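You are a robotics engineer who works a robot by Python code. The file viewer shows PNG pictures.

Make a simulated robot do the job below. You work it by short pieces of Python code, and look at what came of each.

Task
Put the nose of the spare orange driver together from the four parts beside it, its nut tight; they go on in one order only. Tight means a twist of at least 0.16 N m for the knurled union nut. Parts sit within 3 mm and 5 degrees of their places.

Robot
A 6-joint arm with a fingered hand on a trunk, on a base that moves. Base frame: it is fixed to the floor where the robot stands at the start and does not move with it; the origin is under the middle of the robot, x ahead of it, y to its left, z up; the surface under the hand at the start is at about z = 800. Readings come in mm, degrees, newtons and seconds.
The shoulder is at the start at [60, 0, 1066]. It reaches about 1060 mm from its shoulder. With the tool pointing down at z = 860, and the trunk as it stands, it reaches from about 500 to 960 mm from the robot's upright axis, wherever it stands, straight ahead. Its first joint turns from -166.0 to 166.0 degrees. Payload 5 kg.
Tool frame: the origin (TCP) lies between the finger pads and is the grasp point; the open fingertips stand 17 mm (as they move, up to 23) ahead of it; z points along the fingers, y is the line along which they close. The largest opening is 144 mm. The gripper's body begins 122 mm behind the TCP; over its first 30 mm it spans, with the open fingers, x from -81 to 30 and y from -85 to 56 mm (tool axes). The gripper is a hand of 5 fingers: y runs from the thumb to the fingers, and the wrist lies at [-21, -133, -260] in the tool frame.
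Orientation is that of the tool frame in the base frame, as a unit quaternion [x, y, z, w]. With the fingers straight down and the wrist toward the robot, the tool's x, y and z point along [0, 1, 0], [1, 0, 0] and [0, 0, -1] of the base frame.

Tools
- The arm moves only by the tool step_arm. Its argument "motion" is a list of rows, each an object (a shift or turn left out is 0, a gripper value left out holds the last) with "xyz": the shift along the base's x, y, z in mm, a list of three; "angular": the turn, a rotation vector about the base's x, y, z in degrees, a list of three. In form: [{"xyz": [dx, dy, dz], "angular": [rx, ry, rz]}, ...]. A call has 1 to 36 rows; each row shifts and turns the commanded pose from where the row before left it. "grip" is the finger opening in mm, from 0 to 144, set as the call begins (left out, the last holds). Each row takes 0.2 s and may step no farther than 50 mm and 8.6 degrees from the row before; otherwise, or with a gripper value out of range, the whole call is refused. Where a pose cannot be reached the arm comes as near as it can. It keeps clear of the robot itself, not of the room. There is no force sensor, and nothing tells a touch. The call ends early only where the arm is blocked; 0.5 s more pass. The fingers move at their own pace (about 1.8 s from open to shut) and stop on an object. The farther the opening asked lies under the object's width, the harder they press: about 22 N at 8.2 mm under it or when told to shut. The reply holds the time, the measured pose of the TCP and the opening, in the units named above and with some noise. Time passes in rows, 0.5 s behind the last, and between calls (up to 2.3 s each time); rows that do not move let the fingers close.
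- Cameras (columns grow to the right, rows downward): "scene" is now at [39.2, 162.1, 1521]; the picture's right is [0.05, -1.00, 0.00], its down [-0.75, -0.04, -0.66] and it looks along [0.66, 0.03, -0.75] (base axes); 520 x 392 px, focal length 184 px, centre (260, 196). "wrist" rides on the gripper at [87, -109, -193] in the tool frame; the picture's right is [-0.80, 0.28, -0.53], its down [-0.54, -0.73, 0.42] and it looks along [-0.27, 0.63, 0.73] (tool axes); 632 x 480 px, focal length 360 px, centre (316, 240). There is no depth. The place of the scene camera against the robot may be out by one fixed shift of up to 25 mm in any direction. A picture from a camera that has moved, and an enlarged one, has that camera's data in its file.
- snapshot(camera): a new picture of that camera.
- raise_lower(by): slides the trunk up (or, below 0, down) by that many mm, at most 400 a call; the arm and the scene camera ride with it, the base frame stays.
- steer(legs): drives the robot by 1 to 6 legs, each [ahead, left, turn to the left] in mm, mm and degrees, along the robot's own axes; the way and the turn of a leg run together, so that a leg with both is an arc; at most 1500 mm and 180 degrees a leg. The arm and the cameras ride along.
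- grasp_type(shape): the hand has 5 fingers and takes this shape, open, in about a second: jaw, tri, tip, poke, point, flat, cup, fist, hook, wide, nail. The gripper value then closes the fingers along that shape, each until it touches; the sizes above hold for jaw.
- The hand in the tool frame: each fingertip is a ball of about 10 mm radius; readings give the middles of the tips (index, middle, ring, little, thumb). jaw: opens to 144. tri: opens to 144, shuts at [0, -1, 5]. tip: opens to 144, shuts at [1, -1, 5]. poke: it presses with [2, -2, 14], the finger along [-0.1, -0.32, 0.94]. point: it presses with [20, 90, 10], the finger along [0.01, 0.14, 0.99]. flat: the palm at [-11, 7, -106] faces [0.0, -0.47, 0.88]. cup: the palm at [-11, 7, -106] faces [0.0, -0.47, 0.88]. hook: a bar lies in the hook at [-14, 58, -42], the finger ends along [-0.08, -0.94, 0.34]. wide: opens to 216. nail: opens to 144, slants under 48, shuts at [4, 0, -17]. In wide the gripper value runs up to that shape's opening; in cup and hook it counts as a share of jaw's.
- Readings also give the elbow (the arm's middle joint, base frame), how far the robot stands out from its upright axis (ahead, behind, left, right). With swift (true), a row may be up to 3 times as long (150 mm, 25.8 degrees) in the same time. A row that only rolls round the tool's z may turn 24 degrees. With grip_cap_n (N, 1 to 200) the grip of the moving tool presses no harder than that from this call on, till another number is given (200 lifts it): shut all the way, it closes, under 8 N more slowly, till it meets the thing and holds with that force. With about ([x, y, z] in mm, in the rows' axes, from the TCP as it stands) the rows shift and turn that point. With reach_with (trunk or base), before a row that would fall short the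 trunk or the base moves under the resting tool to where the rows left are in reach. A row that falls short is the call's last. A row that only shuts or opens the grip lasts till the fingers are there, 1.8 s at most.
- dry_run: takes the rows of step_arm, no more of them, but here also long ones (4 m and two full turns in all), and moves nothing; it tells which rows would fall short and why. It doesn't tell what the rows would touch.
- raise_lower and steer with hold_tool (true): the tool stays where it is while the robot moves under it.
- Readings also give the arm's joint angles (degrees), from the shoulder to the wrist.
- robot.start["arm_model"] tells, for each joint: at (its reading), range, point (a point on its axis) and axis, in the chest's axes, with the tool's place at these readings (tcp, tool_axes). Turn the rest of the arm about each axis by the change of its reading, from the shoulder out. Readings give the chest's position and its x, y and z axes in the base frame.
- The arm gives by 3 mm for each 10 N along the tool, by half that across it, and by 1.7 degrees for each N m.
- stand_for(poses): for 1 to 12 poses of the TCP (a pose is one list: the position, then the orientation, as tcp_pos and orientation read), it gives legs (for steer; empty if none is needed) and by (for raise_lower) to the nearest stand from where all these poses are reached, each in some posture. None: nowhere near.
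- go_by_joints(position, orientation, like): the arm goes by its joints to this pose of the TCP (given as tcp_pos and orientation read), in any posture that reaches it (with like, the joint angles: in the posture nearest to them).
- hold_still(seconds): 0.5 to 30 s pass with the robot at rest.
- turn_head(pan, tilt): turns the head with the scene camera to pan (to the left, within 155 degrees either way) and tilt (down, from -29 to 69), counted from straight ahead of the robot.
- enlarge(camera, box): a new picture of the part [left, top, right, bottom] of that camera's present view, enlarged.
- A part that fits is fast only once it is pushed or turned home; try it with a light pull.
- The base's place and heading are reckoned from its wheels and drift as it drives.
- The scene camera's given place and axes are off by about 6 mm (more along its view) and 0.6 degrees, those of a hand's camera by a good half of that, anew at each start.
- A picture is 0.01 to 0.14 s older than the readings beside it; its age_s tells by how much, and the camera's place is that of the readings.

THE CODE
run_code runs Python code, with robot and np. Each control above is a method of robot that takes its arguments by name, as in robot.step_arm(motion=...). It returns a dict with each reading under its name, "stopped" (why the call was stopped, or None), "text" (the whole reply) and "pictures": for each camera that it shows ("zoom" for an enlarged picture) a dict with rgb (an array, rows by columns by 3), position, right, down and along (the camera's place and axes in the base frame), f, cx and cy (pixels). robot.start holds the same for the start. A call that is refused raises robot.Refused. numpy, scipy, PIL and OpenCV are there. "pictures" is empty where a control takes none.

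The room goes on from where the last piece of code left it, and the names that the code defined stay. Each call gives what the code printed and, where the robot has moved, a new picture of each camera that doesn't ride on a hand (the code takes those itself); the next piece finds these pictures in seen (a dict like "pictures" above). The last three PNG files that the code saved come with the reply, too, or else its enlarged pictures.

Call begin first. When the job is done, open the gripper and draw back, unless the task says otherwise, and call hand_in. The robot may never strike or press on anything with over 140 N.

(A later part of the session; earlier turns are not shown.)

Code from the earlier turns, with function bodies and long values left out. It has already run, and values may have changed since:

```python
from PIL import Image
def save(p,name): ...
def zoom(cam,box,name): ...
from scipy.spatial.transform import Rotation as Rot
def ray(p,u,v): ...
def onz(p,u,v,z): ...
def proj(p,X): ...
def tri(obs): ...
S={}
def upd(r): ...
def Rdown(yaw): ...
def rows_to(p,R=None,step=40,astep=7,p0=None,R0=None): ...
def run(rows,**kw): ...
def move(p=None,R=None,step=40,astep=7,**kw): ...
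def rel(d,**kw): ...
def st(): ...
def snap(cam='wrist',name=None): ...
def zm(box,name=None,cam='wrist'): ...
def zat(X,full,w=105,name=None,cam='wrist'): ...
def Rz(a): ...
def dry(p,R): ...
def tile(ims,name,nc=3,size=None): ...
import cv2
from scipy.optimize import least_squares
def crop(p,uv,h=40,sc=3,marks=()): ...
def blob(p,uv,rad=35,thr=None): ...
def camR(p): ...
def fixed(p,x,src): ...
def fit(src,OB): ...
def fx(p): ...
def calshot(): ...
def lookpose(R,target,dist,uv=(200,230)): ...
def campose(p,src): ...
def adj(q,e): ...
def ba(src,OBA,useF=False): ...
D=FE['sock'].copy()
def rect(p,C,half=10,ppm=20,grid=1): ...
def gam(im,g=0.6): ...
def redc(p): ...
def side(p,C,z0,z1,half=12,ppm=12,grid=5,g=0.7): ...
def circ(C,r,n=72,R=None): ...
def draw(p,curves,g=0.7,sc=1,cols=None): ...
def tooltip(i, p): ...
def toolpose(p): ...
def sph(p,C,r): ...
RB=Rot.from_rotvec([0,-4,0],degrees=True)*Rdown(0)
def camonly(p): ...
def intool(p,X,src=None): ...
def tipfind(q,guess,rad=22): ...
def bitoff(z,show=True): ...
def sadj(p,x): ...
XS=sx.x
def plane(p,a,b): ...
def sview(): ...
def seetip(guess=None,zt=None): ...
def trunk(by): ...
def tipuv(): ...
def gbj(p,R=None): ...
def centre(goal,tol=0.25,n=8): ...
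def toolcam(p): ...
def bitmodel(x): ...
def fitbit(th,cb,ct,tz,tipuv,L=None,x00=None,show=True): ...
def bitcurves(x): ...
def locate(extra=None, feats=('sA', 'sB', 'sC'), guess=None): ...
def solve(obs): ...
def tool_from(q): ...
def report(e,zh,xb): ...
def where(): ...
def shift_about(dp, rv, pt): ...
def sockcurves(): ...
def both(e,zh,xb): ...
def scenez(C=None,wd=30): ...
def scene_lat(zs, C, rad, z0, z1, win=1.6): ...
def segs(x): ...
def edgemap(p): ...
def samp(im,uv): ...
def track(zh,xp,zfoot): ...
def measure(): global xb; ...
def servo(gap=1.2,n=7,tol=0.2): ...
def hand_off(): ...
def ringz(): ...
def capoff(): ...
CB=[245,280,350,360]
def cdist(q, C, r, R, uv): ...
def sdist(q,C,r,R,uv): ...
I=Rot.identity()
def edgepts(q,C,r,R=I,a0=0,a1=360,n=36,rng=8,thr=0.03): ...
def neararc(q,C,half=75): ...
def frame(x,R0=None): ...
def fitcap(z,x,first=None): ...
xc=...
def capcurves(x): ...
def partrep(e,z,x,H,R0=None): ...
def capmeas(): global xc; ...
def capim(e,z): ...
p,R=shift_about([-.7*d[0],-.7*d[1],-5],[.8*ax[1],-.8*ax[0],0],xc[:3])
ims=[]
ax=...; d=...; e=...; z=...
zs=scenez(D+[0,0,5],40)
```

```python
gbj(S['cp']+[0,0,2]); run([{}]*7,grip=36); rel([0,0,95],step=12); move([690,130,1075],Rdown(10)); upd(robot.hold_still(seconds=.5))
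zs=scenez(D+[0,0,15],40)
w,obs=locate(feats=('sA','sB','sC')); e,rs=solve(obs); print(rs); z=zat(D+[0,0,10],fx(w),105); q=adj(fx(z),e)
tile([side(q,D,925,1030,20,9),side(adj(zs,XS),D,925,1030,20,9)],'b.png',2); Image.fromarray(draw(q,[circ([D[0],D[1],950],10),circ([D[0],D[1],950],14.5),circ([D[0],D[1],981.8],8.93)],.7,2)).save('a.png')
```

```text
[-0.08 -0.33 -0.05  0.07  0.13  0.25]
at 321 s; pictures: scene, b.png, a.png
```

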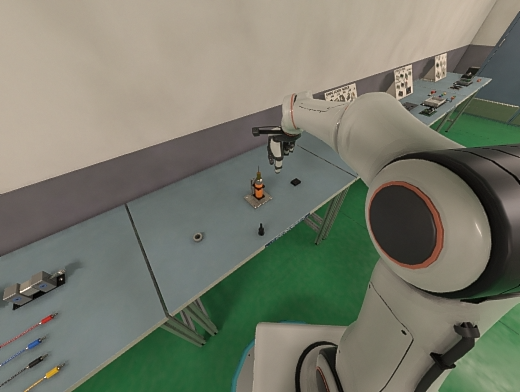

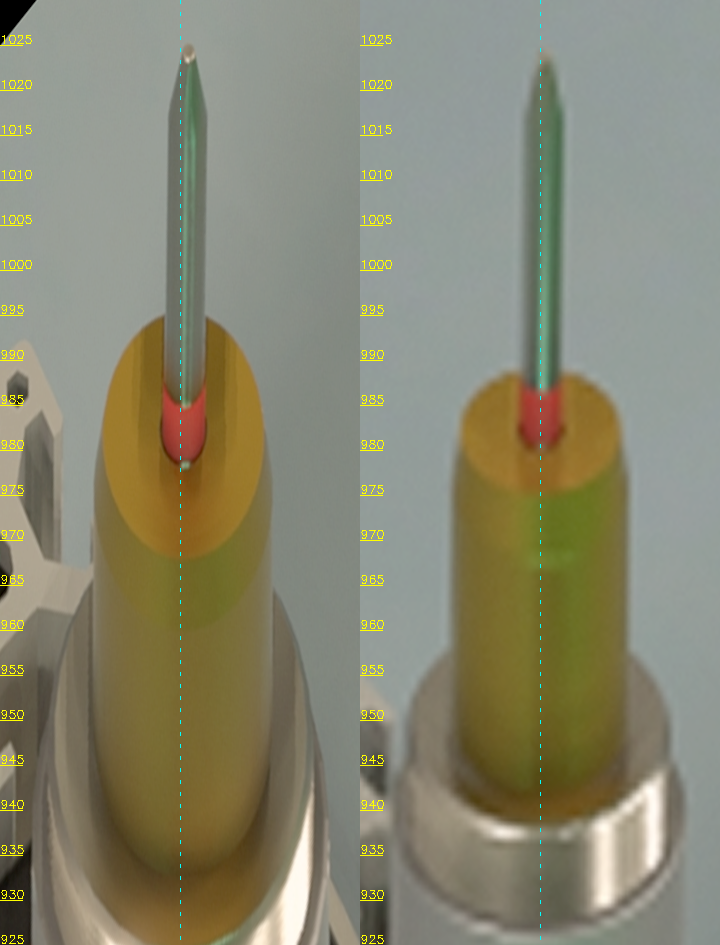

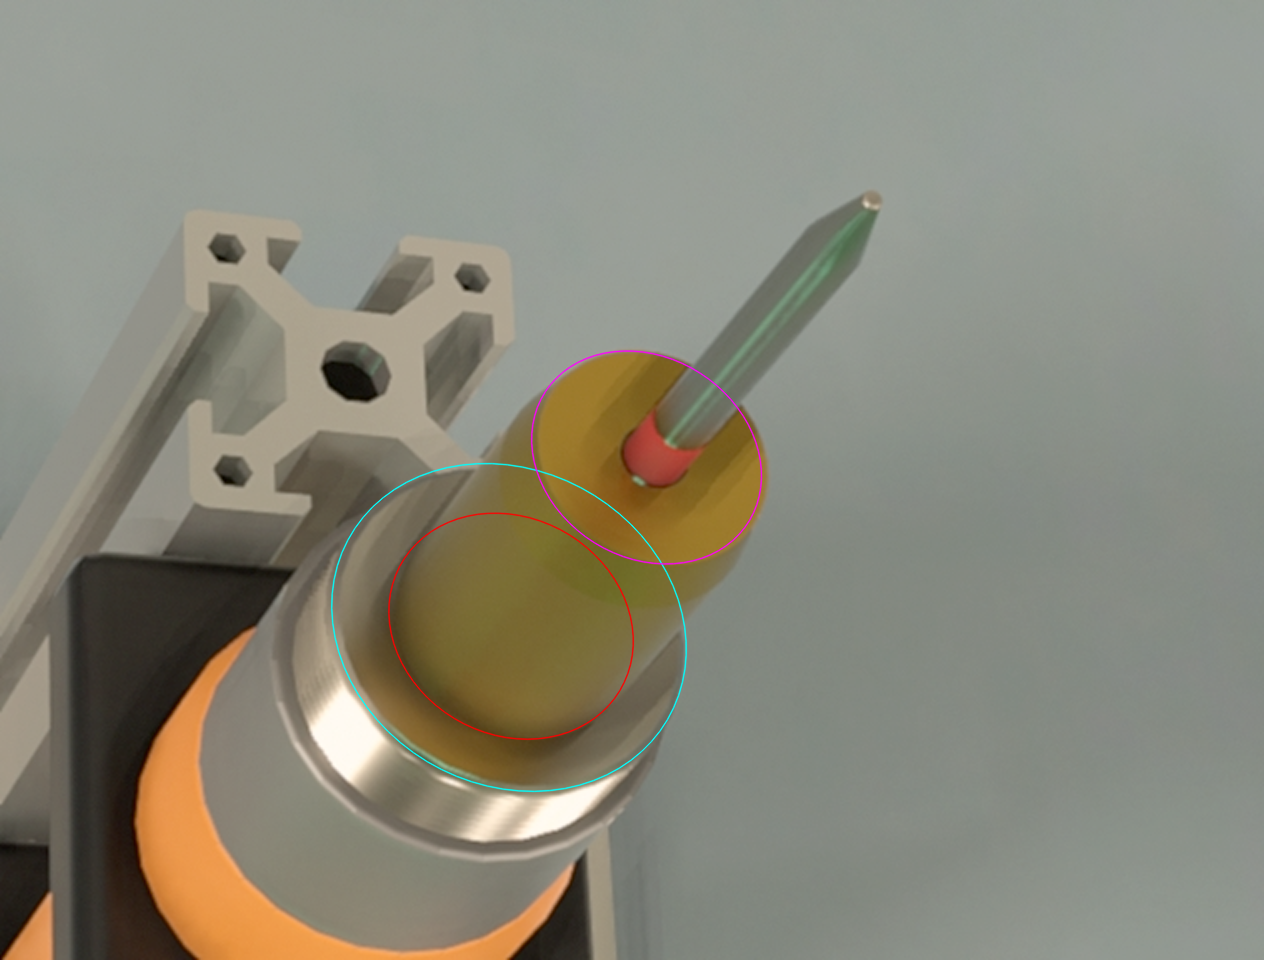

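```python
AM=robot.start['arm_model']; JI=[0,1,3,4,5,6]
def FK(q,chest=None):
    chest=np.array(S['r']['chest position']) if chest is None else chest
    R=Rot.identity(); t=np.zeros(3); pts=[]
    for j in range(7):
        a=np.array(AM['axis'][j]); P=np.array(AM['point'][j])
        pts.append(R.apply(P)+t+chest)
        if j==2: continue
        Rj=Rot.from_rotvec(a/np.linalg.norm(a)*(q[j]-AM['at'][j]),degrees=True)
        t=R.apply(P-Rj.apply(P))+t; R=R*Rj
    return R.apply(AM['tcp'])+t+chest, R*Rot.from_matrix(np.array(AM['tool_axes']).T), np.array(pts)
def IK(p,R,q0,chest=None):
    def f(v):
        q=np.zeros(7); q[JI]=v; pp,RR,_=FK(q,chest); return np.r_[pp-p,(RR*R.inv()).as_rotvec()*300,(v-np.array(q0)[JI])*1e-3]
    s=least_squares(f,np.array(q0,float)[JI]); q=np.zeros(7); q[JI]=s.x; return q,np.linalg.norm(s.fun[:6])
def path(way,q0=None,chest=None,p0=None,R0=None):
    q=np.array(S['r']['joint angles'] if q0 is None else q0); p0=S['cp'] if p0 is None else p0; R0=S['cR'] if R0 is None else R0
    for p,R in way:
        mn=999
        for w_ in rows_to(p,R,40,8,p0,R0):
            p0=p0+w_['xyz']; R0=Rot.from_rotvec(w_['angular'],degrees=True)*R0; q,e=IK(p0,R0,q,chest); mn=min(mn,abs(q[5]))
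        print(np.round(p),q.round(0),'err %.1f min|q6| %.0f'%(e,mn))
    return q
print(FK(S['r']['joint angles'])[0],S['p'])
SL=np.array([541.5,188,868.])
for y in (-20,-5,45,60):
    print('yaw',y); R=Rz(y)*RB
    path([(np.array([SL[0],SL[1],1000]),R),(np.array([SL[0],SL[1],900]),R),(np.array([SL[0],SL[1],828]),R)])
```

```text
[ 688.64  128.93 1076.89] [ 688.5  129.7 1076.3]
yaw -20
[ 542.  188. 1000.] [-34.  -3.   0. 123. -63.  52.  72.] err 0.0 min|q6| 39
[542. 188. 900.] [-34.   7.   0. 128. -75.  42.  94.] err 0.0 min|q6| 42
[542. 188. 828.] [-34.  16.   0. 130. -89.  38. 114.] err 0.0 min|q6| 38
yaw -5
[ 542.  188. 1000.] [-29.  -6.   0. 127. -54.  37.  57.] err 0.0 min|q6| 34
[542. 188. 900.] [-29.   4.   0. 132. -77.  26.  89.] err 0.0 min|q6| 26
[542. 188. 828.] [ -29.   13.    0.  134. -105.   25.  119.] err 0.0 min|q6| 25
yaw 45
[ 542.  188. 1000.] [-10.  -3.   0. 123.  35.  38. -78.] err 0.0 min|q6| 36
[542. 188. 900.] [ -10.    6.    0.  129.   62.   28. -102.] err 0.0 min|q6| 28
[542. 188. 828.] [ -10.   16.    0.  131.   87.   26. -129.] err 0.0 min|q6| 26
yaw 60
[ 542.  188. 1000.] [ -6.   2.   0. 118.  35.  52. -99.] err 0.0 min|q6| 40
[542. 188. 900.] [  -6.   11.    0.  123.   52.   42. -114.] err 0.0 min|q6| 42
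[542. 188. 828.] [  -6.   19.    0.  125.   67.   38. -130.] err 0.0 min|q6| 38
at 321 s; pictures: none, as the robot has not moved
```

```python
SV=[]
move([560,160,1075],Rz(-35)*RB)
for y,o in [(-35,(-25,-45,915)),(-5,(-15,-35,905))]:
    p=np.array([SL[0],SL[1],0])+Rz(y).apply(o); move(p,Rz(y)*RB,step=25); upd(robot.hold_still(seconds=.7)); w=snap(); st()
    SV.append(dict(full=w,all=zat([SL[0],SL[1],835],fx(w),130)))
qs_=[fx(b['all']) for b in SV]
tile([gam(q['rgb'],.5) for q in qs_],'a.png',2)
sc=snap('scene'); zs=zat([SL[0],SL[1],835],adj(sc,XS),40,None,'scene'); SVs=adj(zs,XS); Image.fromarray(draw(zs,[],.5,1)).save('b.png')
```

```text
cmd [495.21 165.48 915.  ] meas [495.1 166.2 915.4] dp [-0.11  0.72  0.4 ] dR [ 0.04 -0.09  0.18] open 33.6 q [-38.0, 2.3, 0.0, 131.2, -71.7, 56.7, 97.9] chestz 1069.8 t 326.5
cmd [523.51 154.44 905.  ] meas [522.9 153.7 905.2] dp [-0.61 -0.74  0.2 ] dR [-0.15 -0.05 -0.2 ] open 33.6 q [-25.3, -1.6, 0.0, 137.6, -76.8, 24.0, 87.3] chestz 1069.8 t 329.0
at 329 s; pictures: scene, a.png, b.png
```

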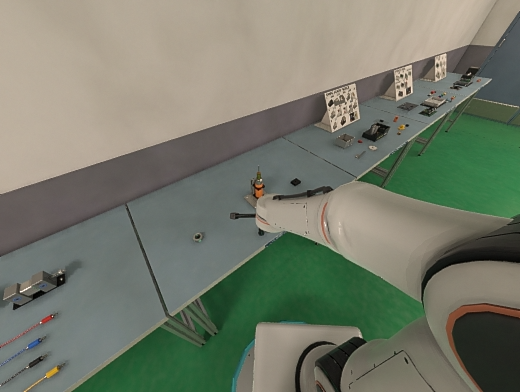

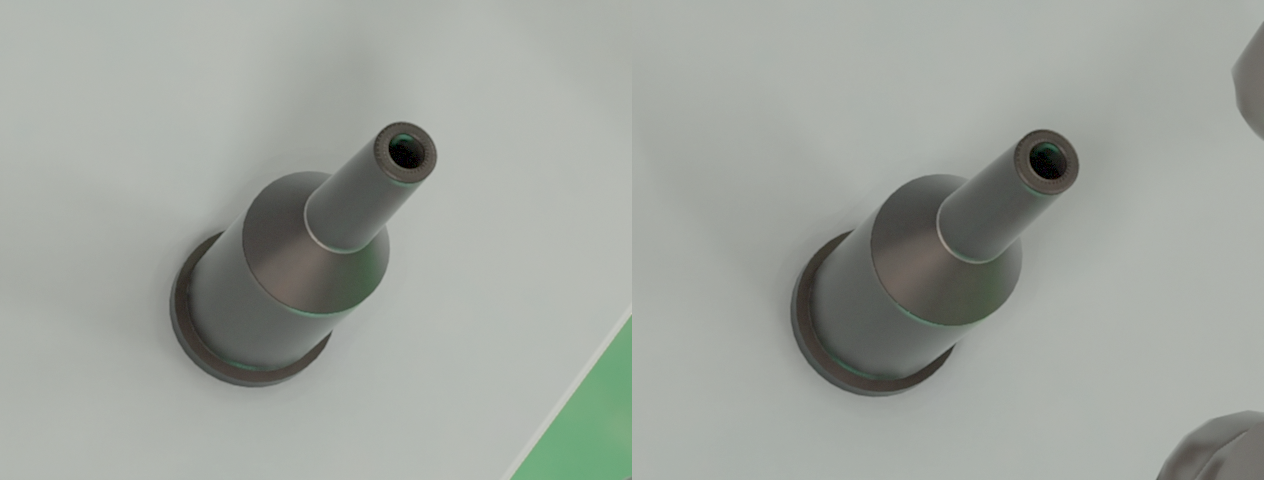

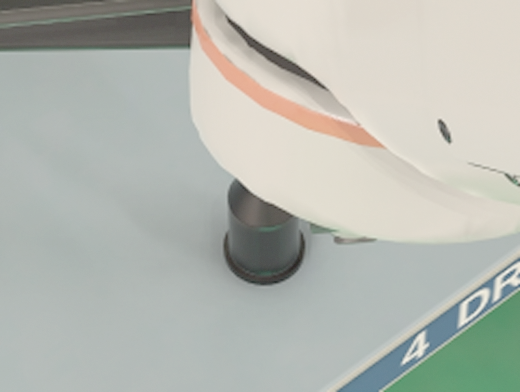

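```python
man=[dict(base=[(172,290),(180,340),(215,376),(255,387),(300,374),(325,350)],sh=[(243,235),(260,195),(310,171),(389,250),(378,290),(320,317),(262,288)],top=[(405,122),(437,153),(408,184),(375,152)],nb=[(305,215),(322,243),(348,252)]),
     dict(base=[(791-632,305),(803-632,352),(838-632,387),(877-632,397),(920-632,384),(948-632,358)],sh=[(871-632,240),(890-632,195),(940-632,174),(1021-632,255),(1010-632,295),(950-632,325),(890-632,294)],top=[(1045-632,129),(1079-632,163),(1048-632,195),(1014-632,161)],nb=[(938-632,222),(954-632,252),(982-632,262)])]
SLfit=[]
for q,m in zip(qs_,man):
    x=np.array([541,188,14,834,12,868,5,846.]); pts={k:np.array(v,float) for k,v in m.items()}
    for it in range(4):
        def cs(x): return dict(base=(np.r_[x[:2],800],x[2]),sh=(np.r_[x[:2],x[3]],x[4]),top=(np.r_[x[:2],x[5]],x[6]),nb=(np.r_[x[:2],x[7]],x[6]))
        x=least_squares(lambda x:[cdist(q,*cs(x)[k],I,u) for k in pts for u in pts[k]],x,loss='soft_l1',f_scale=.05).x
        c=cs(x); a0,a1=neararc(q,c['base'][0],85)
        pts=dict(base=edgepts(q,*c['base'],I,a0,a1,24,3),sh=np.r_[edgepts(q,*c['sh'],I,a1+10,a1+55,8,3),edgepts(q,*c['sh'],I,a0-55,a0-10,8,3),pts['sh'][:0],np.array(m['sh'],float)],top=edgepts(q,*c['top'],I,a1,a0+360,16,3),nb=np.array(m['nb'],float))
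        pts['top']=np.r_[pts['top'],np.array(m['top'],float)]
    print(x); SLfit.append(x)
x=SLfit[1]; q=qs_[1]
Image.fromarray(draw(q,[circ(*v) for v in cs(x).values()],.5,2)).save('a.png')
print(tri([(qs_[0],406,152),(qs_[1],1047-632,161)]))
```

```text
[542.03 186.57  14.24 832.71  12.43 869.54   4.96 841.24]
[541.52 186.71  14.2  833.02  12.41 869.71   5.02 841.69]
(array([542.17, 186.38, 868.93]), [0.1080626694879016, 0.10806266948792248])
at 329 s; pictures: a.png
```

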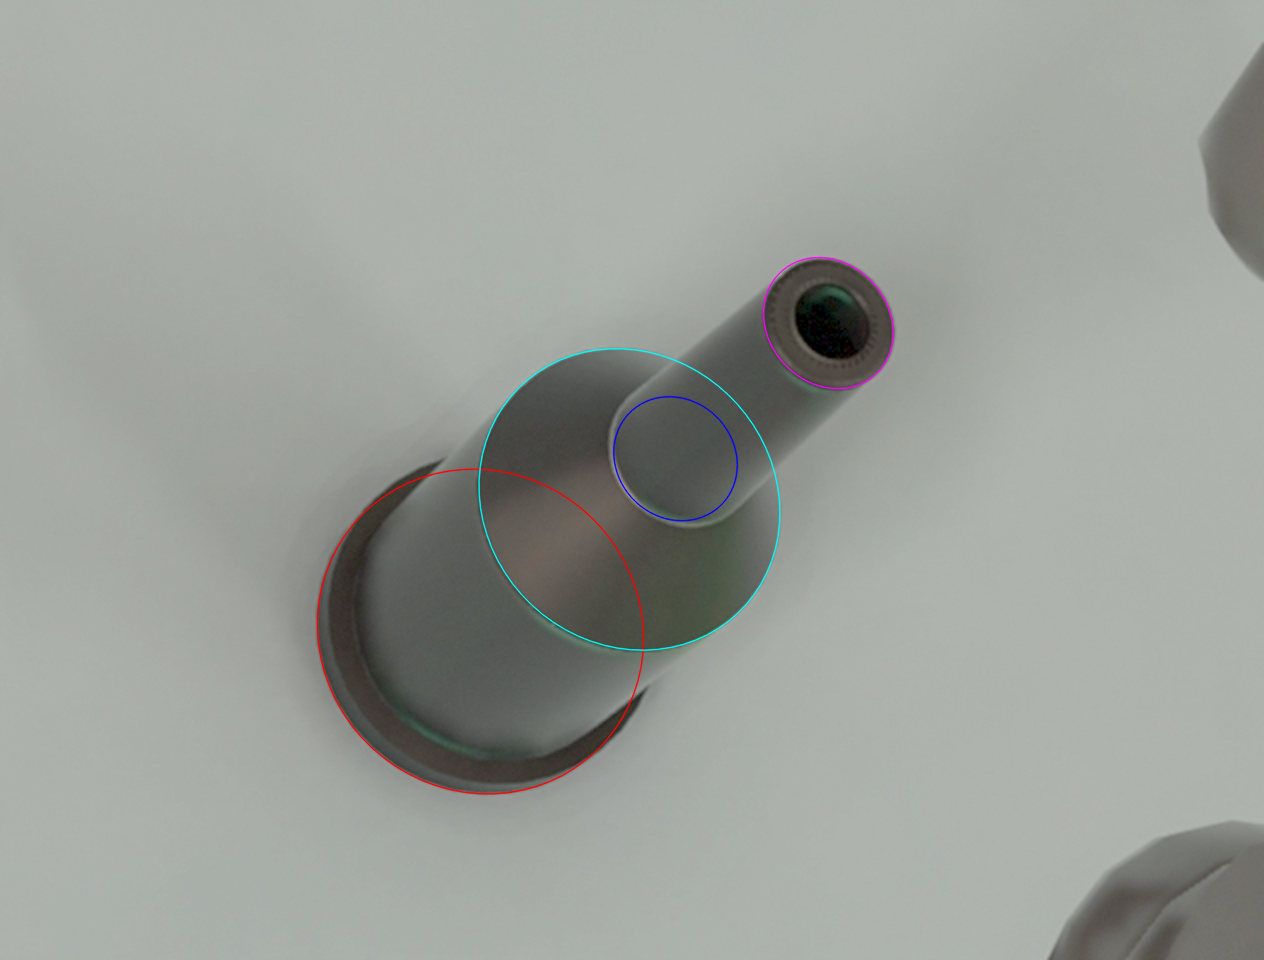

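```python
SL=np.array([541.8,186.6,870.]); RS=Rz(-5)*RB; GS=np.array([0.3,0.5,5.0])
run([{}]*3,grip=42)
move(np.array([SL[0],SL[1],905])-RS.apply(GS),RS); move(np.array([SL[0],SL[1],850])-RS.apply(GS),step=10); upd(robot.hold_still(seconds=.5)); st()
SB=[235,255,375,361]
def sleeve_on_table(C0):
    z=zm(SB); q=fx(z); x=np.array(C0[:2],float)
    for it,rg in enumerate((14,6,3)):
        b=np.r_[x,800]; s_=np.r_[x,833]; a0,a1=neararc(q,b,70)
        Pb=edgepts(q,b,14.22,I,a0-10,a1-50,16,rg,.08); Ps=edgepts(q,s_,12.42,I,a0-50,a0-15,8,rg,.08)
        x=least_squares(lambda x:[cdist(q,np.r_[x,800],14.22,I,u) for u in Pb]+[cdist(q,np.r_[x,833],12.42,I,u) for u in Ps],x,loss='soft_l1',f_scale=.1).x
    o,Rt=toolpose(z); g=o+Rt.apply(GS); d=np.r_[x,0]-g; print(x,d); im=draw(q,[circ(np.r_[x,800],14.22),circ(np.r_[x,833],12.42),circ(np.r_[x,869.6],5)],.5,2)
    for u in np.r_[Pb,Ps]: cv2.circle(im,(int(u[0]*2),int(u[1]*2)),3,(0,0,255),-1)
    return d,q,x,im
d,q,x,im=sleeve_on_table(SL); Image.fromarray(im).save('a.png')
```

```text
cmd [540.93 186.38 854.95] meas [540.8 185.  853.8] dp [-0.13 -1.38 -1.15] dR [-0.23 -0.13 -0.2 ] open 38.7 q [-28.6, 9.4, 0.0, 134.1, -94.9, 24.9, 108.8] chestz 1069.8 t 333.1
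[542.   186.35] [   0.51    0.51 -849.37]
at 333 s; pictures: scene, a.png
```

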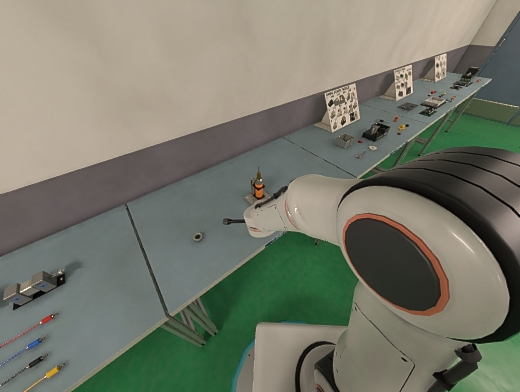

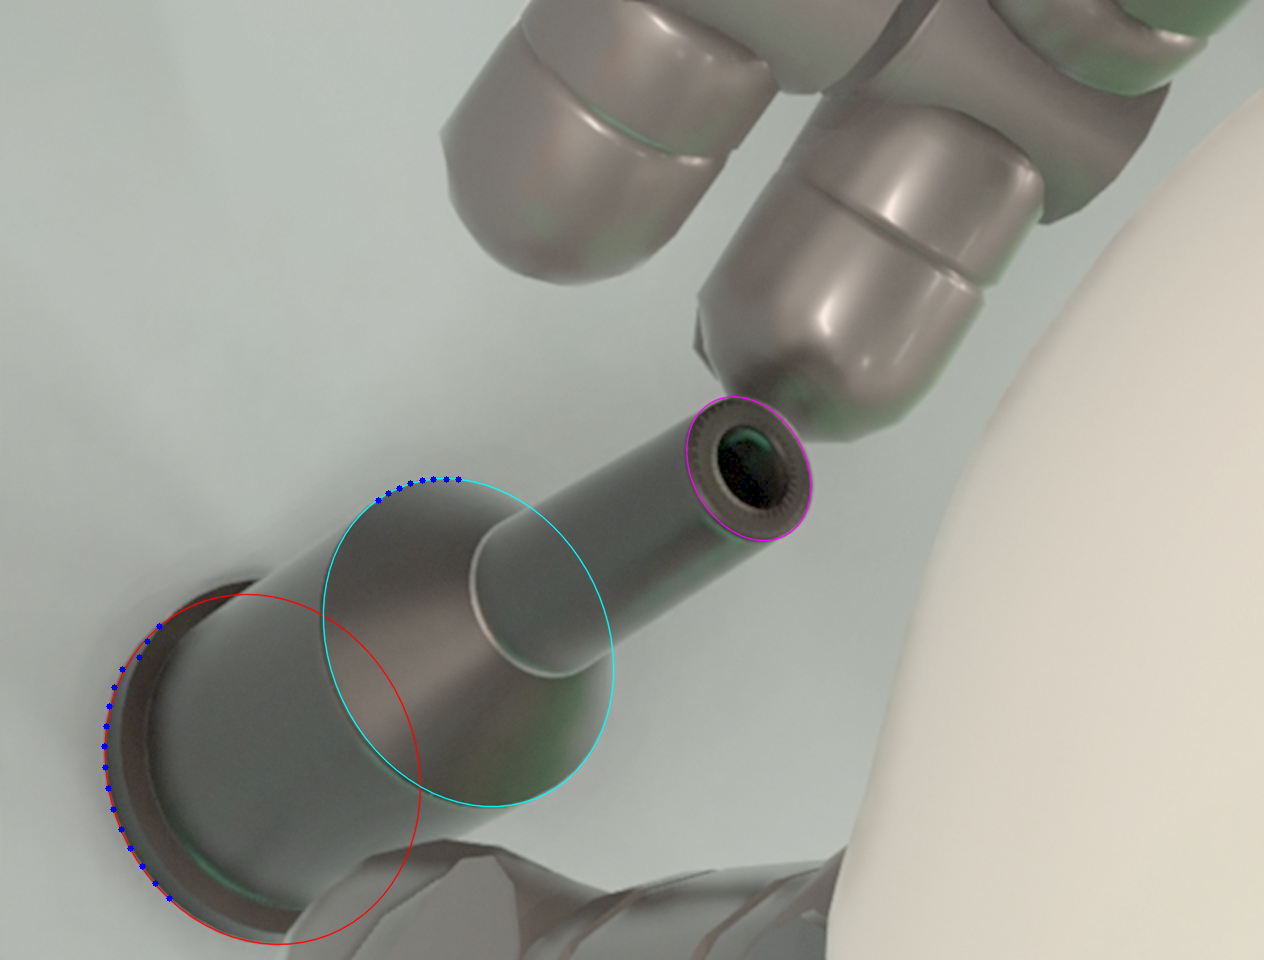

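```python
gbj(S['cp']+[.5,.5,-12]); gbj(S['cp']+[0,0,-11.3]); d,q,x,im=sleeve_on_table(SL); ims=[gam(q['rgb'],.5)]
if np.hypot(*d[:2])>.9: gbj(S['cp']+[d[0]*.8,d[1]*.8,0]); d,q,x,im=sleeve_on_table(SL)
r=run([{}]*12,grip=0,grip_cap_n=5); print(r['opening'],r['fingertips']); d,q,x,im=sleeve_on_table(SL); ims.append(gam(q['rgb'],.5))
o,Rt=toolpose(q if False else zm(SB)); f0=Rt.inv().apply(np.r_[x,800]-o); print('foot',f0)
gbj(S['cp']+[0,0,5]); gbj(S['cp']+[0,0,15]); z=zm(SB); ims.append(gam(z['rgb'],.5)); print(S['r']['opening'],S['r']['fingertips'])
tile(ims,'a.png',3)
```

```text
[542.14 185.94] [  -0.22   -0.86 -826.81]
14.3 [[13.2, 16.5, 5.5], [-12.6, 18.7, 5.9], [-35.9, -9.1, -88.1], [-52.0, -10.3, -94.9], [-0.3, -20.3, 4.4]]
[542.93 185.63] [   0.54   -1.2  -827.14]
foot [-0.81 -0.83 32.11]
14.3 [[13.2, 16.5, 5.5], [-12.6, 18.7, 5.9], [-35.9, -9.1, -88.1], [-52.0, -10.3, -94.9], [-0.3, -20.3, 4.4]]
at 339 s; pictures: scene, a.png
```

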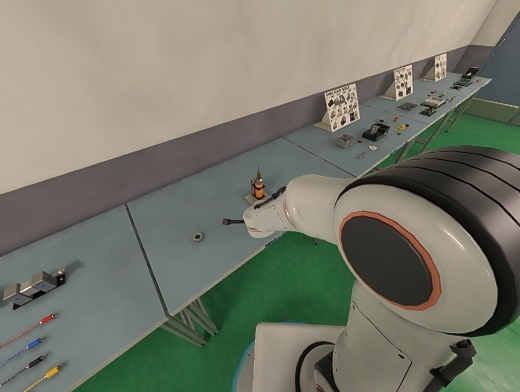

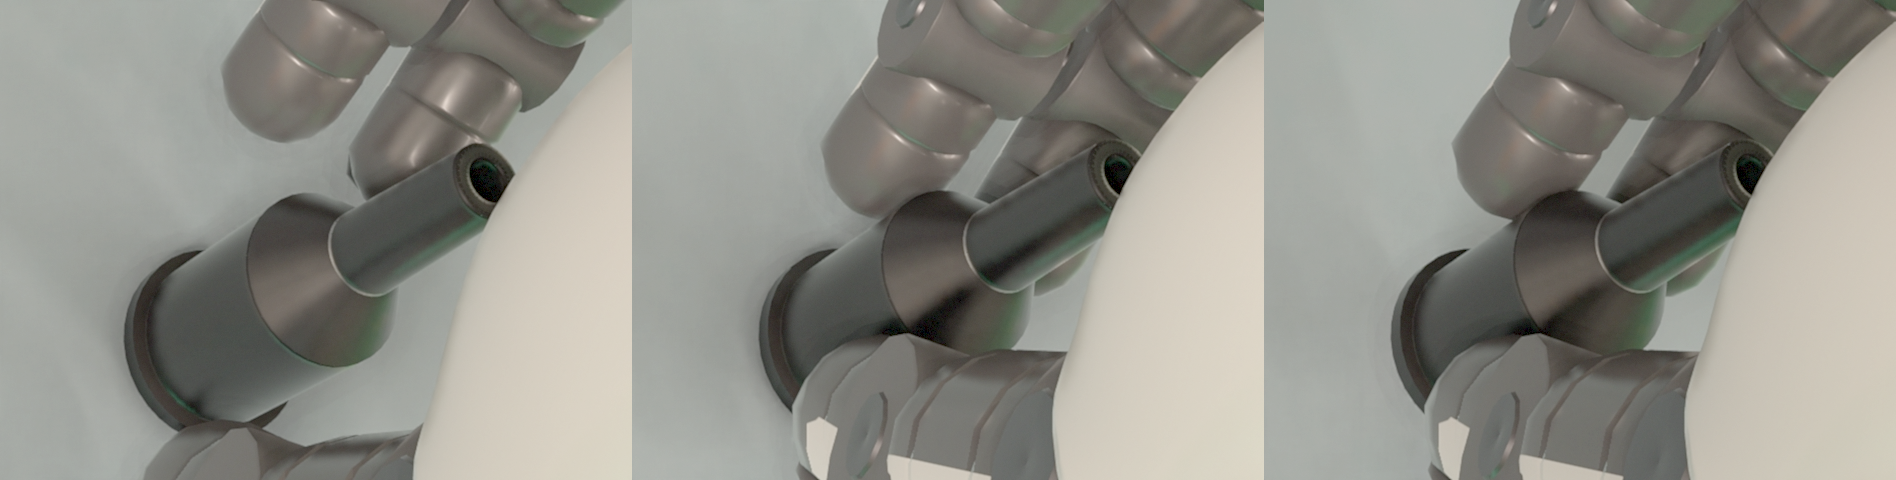

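```python
move([S['cp'][0],S['cp'][1],1090],step=20); move(np.array([D[0],D[1],1055])-RB.apply(f0),RB,step=20); move(np.array([D[0],D[1],1038])-RB.apply(f0),step=10); upd(robot.hold_still(seconds=.5)); st()
SB=[250,272,360,356]
w,obs=locate(feats=('sA','sB','sC','hole')); e,rs=solve(obs); print(rs); z=zm(SB)
SLV=[(0,14.22,60,165),(33,12.42,20,230),(69.6,5.0,20,200)]
def fitslv(z,x,zf):
    q=toolcam(z)
    for rg in (12,6,3,3):
        R=frame(x); P=[edgepts(q,x[:3]+R.apply([0,0,h]),r,R,a0,a1,20,rg,.04) for h,r,a0,a1 in SLV]
        def res(x):
            R=frame(x); return np.r_[[cdist(q,x[:3]+R.apply([0,0,h]),r,R,u)/.08 for (h,r,_,_),pp in zip(SLV,P) for u in pp],(x[2]-zf)/.4,x[3]/3,x[4]/3]
        x=least_squares(res,x,loss='cauchy').x
    return x,np.concatenate(P)
def slvcurves(x):
    R=frame(x); return [circ(x[:3]+R.apply([0,0,h]),r,R=R) for h,r,_,_ in SLV]
xs,pts=fitslv(z,np.r_[f0,0,0],f0[2]); print(xs); partrep(e,z,xs,69.6)
im=draw(toolcam(z),slvcurves(xs),.5,2)
for u in pts: cv2.circle(im,(int(u[0]*2),int(u[1]*2)),3,(0,0,255),-1)
Image.fromarray(im).save('a.png')
zs=scenez(D+[0,0,65],40); Image.fromarray(draw(adj(zs,XS),[np.array([D,D+[0,0,110]])],.6,1)).save('b.png')
```

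```text
cmd [ 753.69  206.86 1070.09] meas [ 753.2  205.5 1071.1] dp [-0.49 -1.36  1.01] dR [-0.16 -0.22 -0.09] open 13.9 q [-18.8, 21.1, 0.0, 83.1, -31.7, 44.0, 19.2] chestz 1068.2 t 346.8
[-0.19 -0.49  0.06  0.2   0.68  0.33 -0.46 -0.24]
[-0.01 -0.33 32.03  2.31 -0.66]
foot [ 1.03  0.71 71.23] top [ -0.03  -2.14 140.77] axis [-0.87 -2.35]
at 347 s; pictures: scene, a.png, b.png
```

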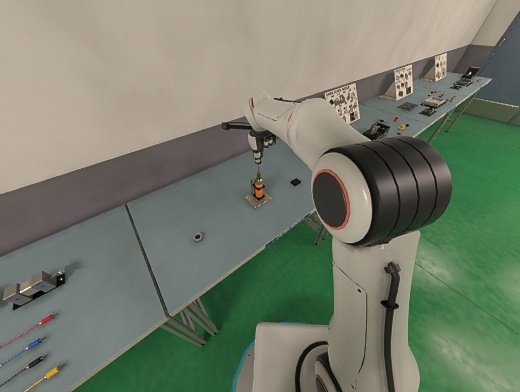

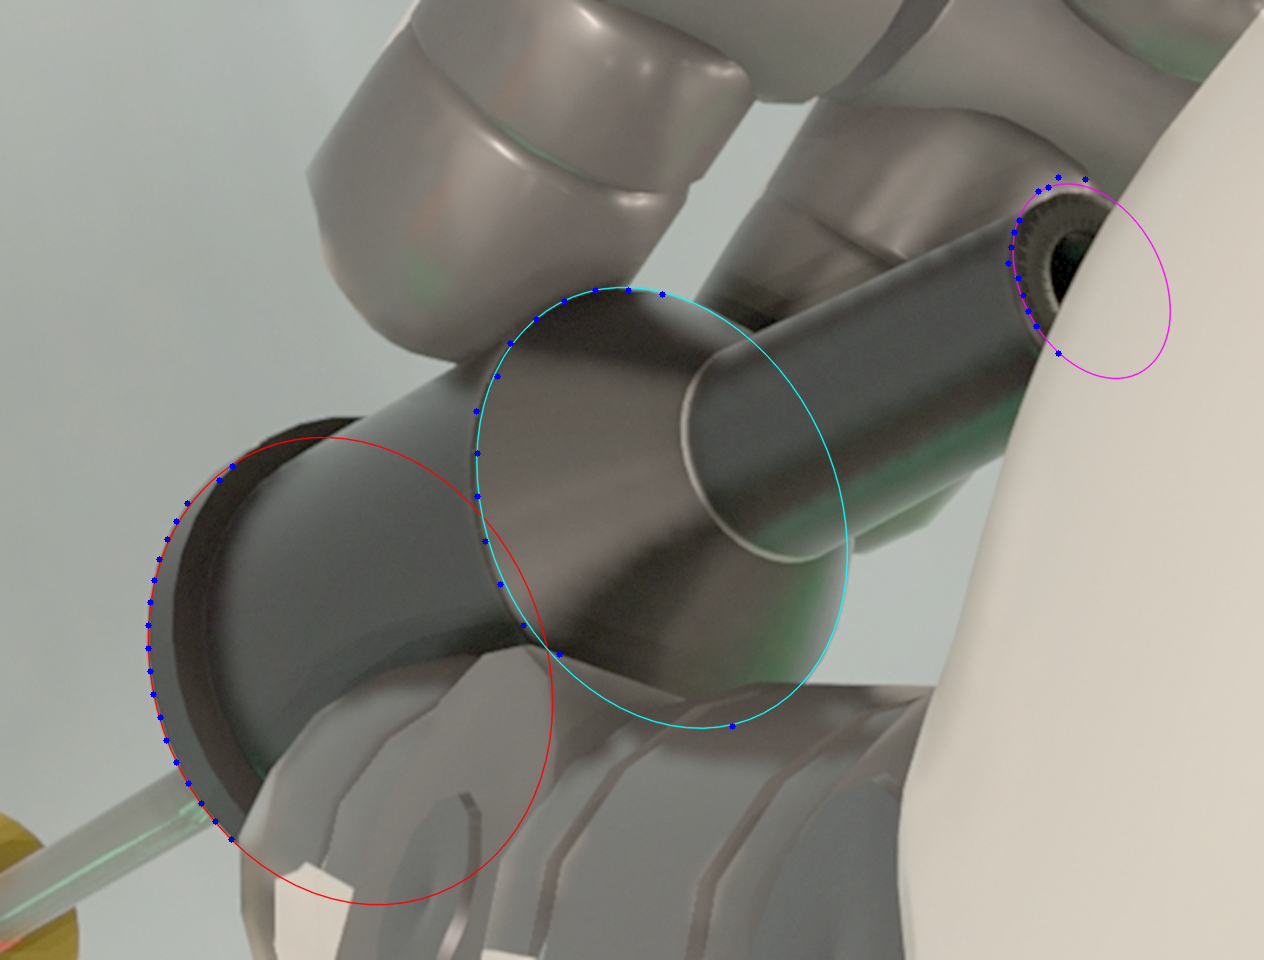

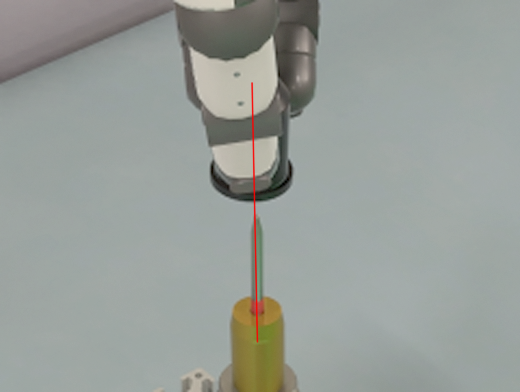

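```python
SLV=[(0,14.22,70,160),(33,12.42,20,190),(69.6,5.0,70,170)]
ZS=f0[2]
def slvmeas():
    global xs
    w,obs=locate(feats=('sA','sB','sC','hole')); e,rs=solve(obs)
    if np.abs(rs).max()>3: print('res',rs)
    z=zm(SB); xs,pts=fitslv(z,xs,ZS); d,ax=partrep(e,z,xs,69.6); o,_=tool_from(adj(fx(z),e)); print('   in hand',xs,'give %.1f'%(o[2]-S['cp'][2])); S['give']=o[2]-S['cp'][2]; return d,ax,e,z
def slvim(e,z):
    q=adj(fx(z),e); o,Rt=tool_from(q); return draw(q,[o+Rt.apply(c) for c in slvcurves(xs)]+[np.array([D,D+[0,0,54]])],.55,1)
d,ax,e,z=slvmeas()
p,R=shift_about([-d[0],-d[1],60-d[2]],[ax[1],-ax[0],0],xs[:3]); gbj(p,R); ims=[]
for h in (45,30,22,17):
    d,ax,e,z=slvmeas(); ims.append(slvim(e,z))
    if np.hypot(*d[:2])>2.5: break
    gbj(S['cp']+[-.7*d[0],-.7*d[1],h-d[2]])
d,ax,e,z=slvmeas(); ims.append(slvim(e,z))
tile(ims[-2:],'a.png',2)
zs=scenez(D+[0,0,15],40); Image.fromarray(draw(adj(zs,XS),[np.array([D-[0,0,30],D+[0,0,110]])],.6,2)).save('b.png')
```

```text
foot [ 1.12  0.89 71.53] top [ -0.83  -1.95 141.04] axis [-1.6  -2.34]
   in hand [ 0.18 -0.23 31.75  2.3  -1.39] give 1.0
foot [-0.43 -0.03 58.95] top [ -0.14  -0.01 128.55] axis [0.24 0.02]
   in hand [ 0.11 -0.12 32.    2.35 -1.33] give 0.2
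foot [-0.22  0.07 45.27] top [  0.02   0.03 114.87] axis [ 0.2  -0.03]
   in hand [ 0.1  -0.15 32.02  2.35 -1.33] give 0.5
foot [-0.16  0.16 29.57] top [ 0.35  0.08 99.17] axis [ 0.42 -0.07]
   in hand [ 0.11 -0.24 32.11  2.39 -1.15] give 0.2
foot [ 0.36  0.12 22.73] top [ 0.61  0.07 92.33] axis [ 0.21 -0.04]
   in hand [ 0.14 -0.14 31.94  2.35 -1.35] give 0.7
foot [-0.48 -0.   16.77] top [-0.21 -0.01 86.37] axis [ 0.22 -0.01]
   in hand [ 0.16 -0.18 31.91  2.36 -1.32] give 0.5
at 350 s; pictures: scene, a.png, b.png
```

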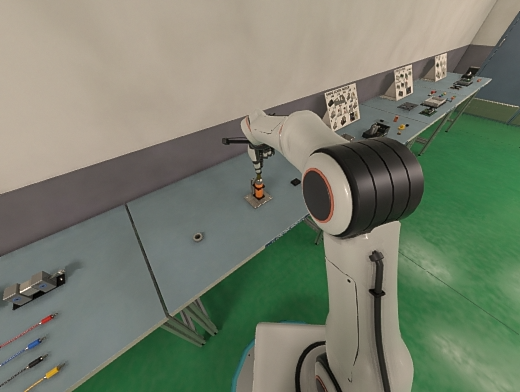

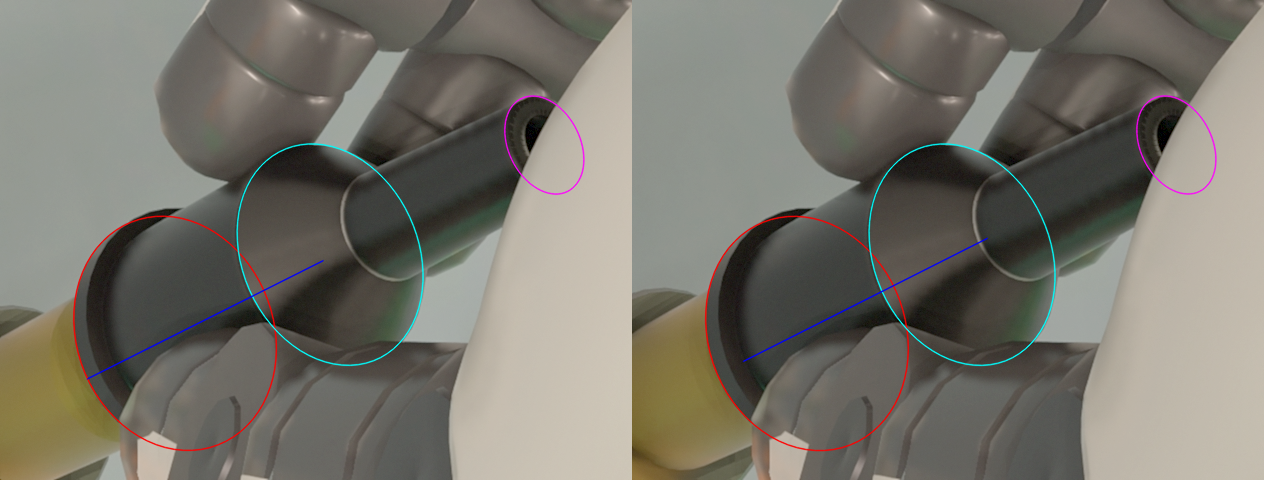

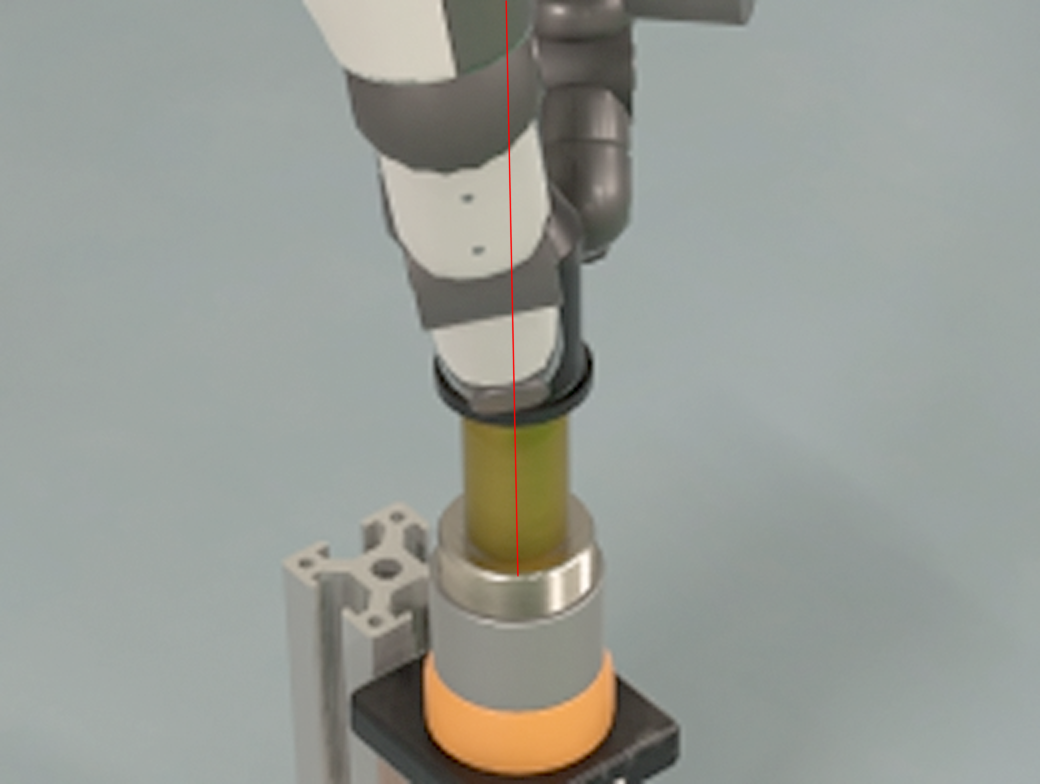

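```python
ims=[]
for h in (12,8,4,0,-5,-10,-14,-17,-19,-21):
    gbj(S['cp']+[-.6*d[0],-.6*d[1]-(0.1 if h>0 else 0),max(h-d[2],-5)])
    d,ax,e,z=slvmeas(); ims.append(slvim(e,z))
    if np.hypot(*d[:2])>2 or S['give']>2.3 or xs[2]<ZS-1.2: break
tile(ims[-3:],'a.png',3)
zs=scenez(D+[0,0,5],40); Image.fromarray(draw(adj(zs,XS),[],.6,2)).save('b.png')
```

```text
foot [-0.43 -0.12 11.91] top [-0.18 -0.15 81.51] axis [ 0.21 -0.03]
   in hand [ 0.15 -0.16 31.89  2.35 -1.37] give 0.4
foot [ 0.36 -0.21  8.2 ] top [ 0.57 -0.35 77.8 ] axis [ 0.17 -0.11]
   in hand [ 0.14 -0.11 32.01  2.41 -1.39] give 0.7
foot [ 0.55 -0.05  3.59] top [ 1.64 -0.47 73.18] axis [ 0.9  -0.35]
   in hand [ 0.15 -0.19 32.16  2.67 -0.63] give 0.4
foot [-0.71 -0.36  0.27] top [ 2.09 -0.7  69.82] axis [ 2.31 -0.28]
   in hand [ 0.21 -0.53 32.04  2.58  0.77] give 0.6
foot [-0.45 -0.33 -5.34] top [ 1.94 -0.35 64.22] axis [ 1.97 -0.02]
   in hand [ 0.09 -0.41 32.24  2.32  0.43] give 0.2
foot [ 0.65  0.27 -9.46] top [ 2.29  0.08 60.12] axis [ 1.35 -0.16]
   in hand [ 0.15 -0.44 32.13  2.45 -0.17] give 0.6
foot [ -0.9    0.64 -14.16] top [ 2.34 -0.33 55.36] axis [ 2.67 -0.8 ]
   in hand [ 0.68 -0.93 32.32  3.14  1.17] give 0.7
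foot [ -2.13   0.97 -14.31] top [ 2.25  1.35 55.15] axis [3.6  0.31]
   in hand [ 0.82 -3.04 29.59  2.    2.03] give 0.7
at 355 s; pictures: scene, a.png, b.png
```

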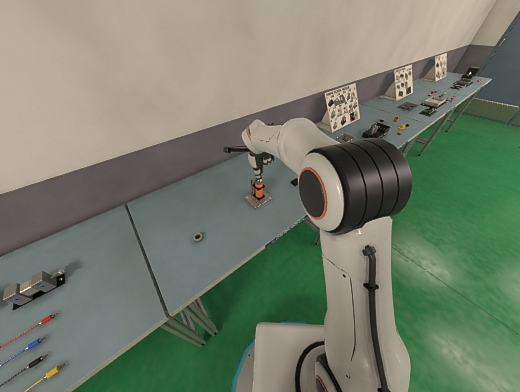

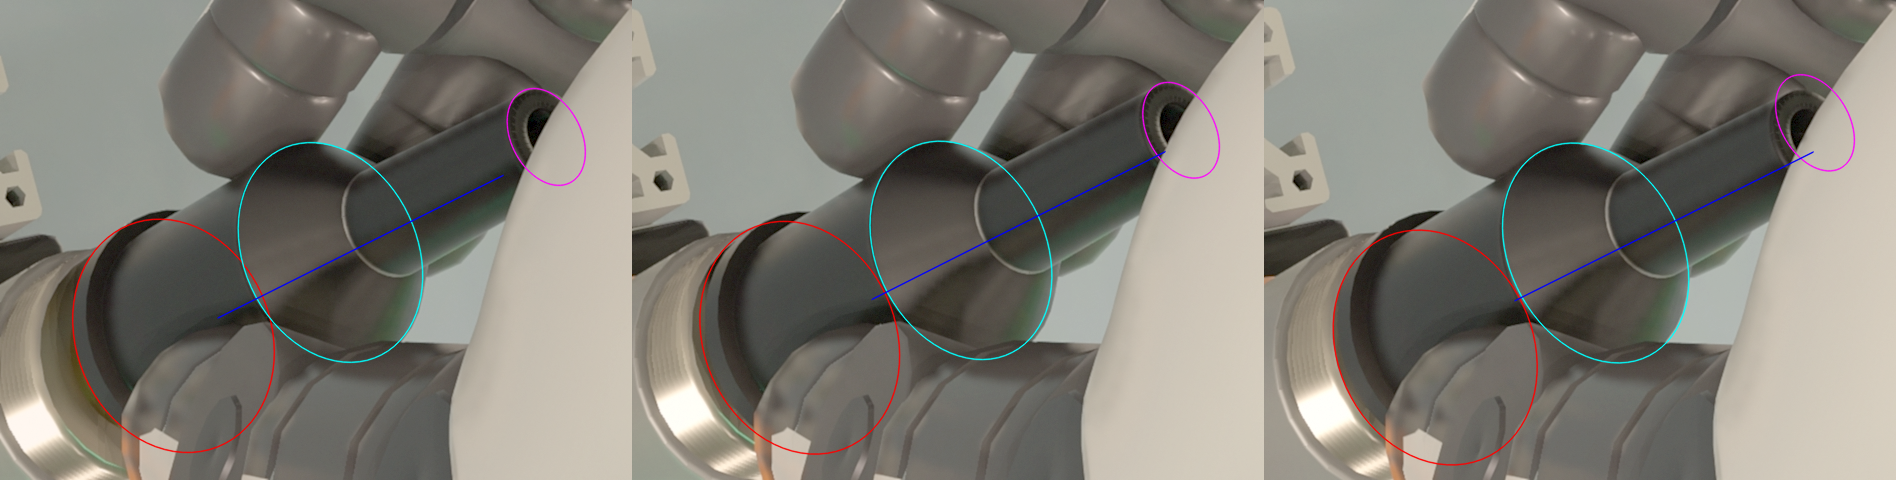

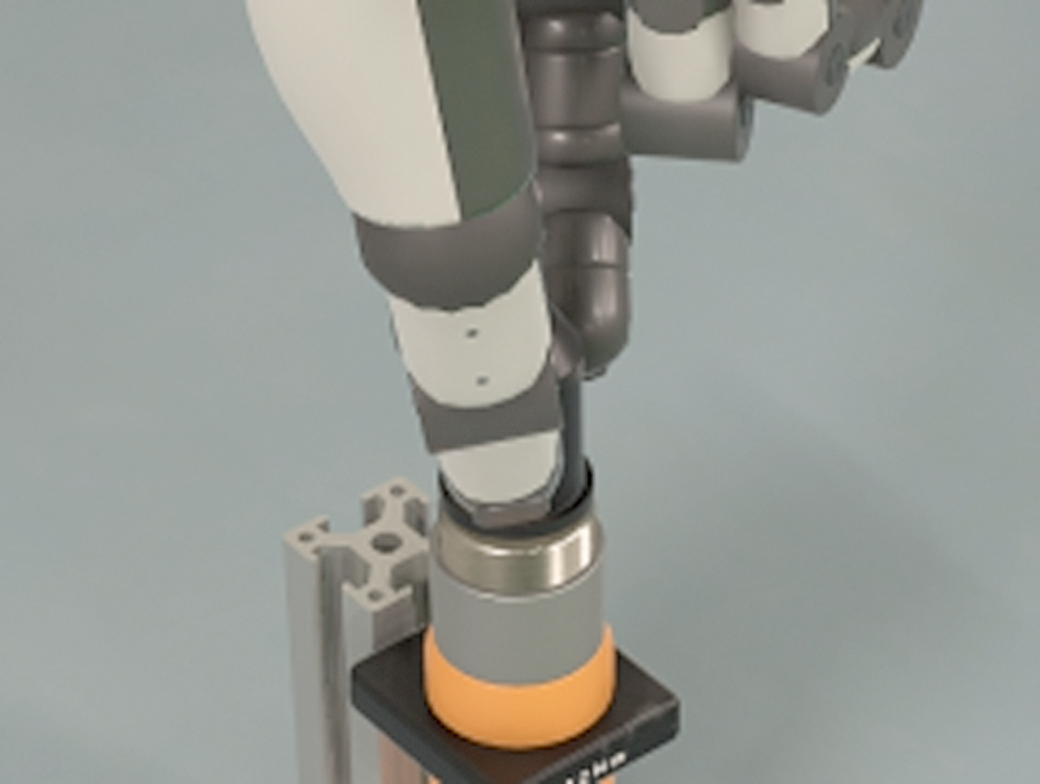

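```python
gbj(S['cp']+[-.6,0,-2.2]); w,obs=locate(feats=('sA','sB','sC','hole')); e,rs=solve(obs); z=zm(SB); o,_=tool_from(adj(fx(z),e)); print('give',o[2]-S['cp'][2]); save(z,'c.png')
run([{}]*7,grip=42); rel([0,0,85],step=12); move([690,130,1075],Rdown(10)); upd(robot.hold_still(seconds=.5))
zs=scenez(D+[0,0,15],40)
w,obs=locate(feats=('sA','sB','sC')); e,rs=solve(obs); print(rs); z=zat(D+[0,0,10],fx(w),105); q=adj(fx(z),e)
tile([side(q,D,925,1030,20,9),side(adj(zs,XS),D,925,1030,20,9)],'b.png',2); Image.fromarray(draw(q,[circ([D[0],D[1],950],14.22),circ([D[0],D[1],983],12.42),circ([D[0],D[1],1019.6],5)],.7,2)).save('a.png')
```

```text
give 1.53639204862327
[-0.21 -0.33  0.08  0.45  0.26 -0.1 ]
at 362 s; pictures: scene, c.png, b.png, a.png
```

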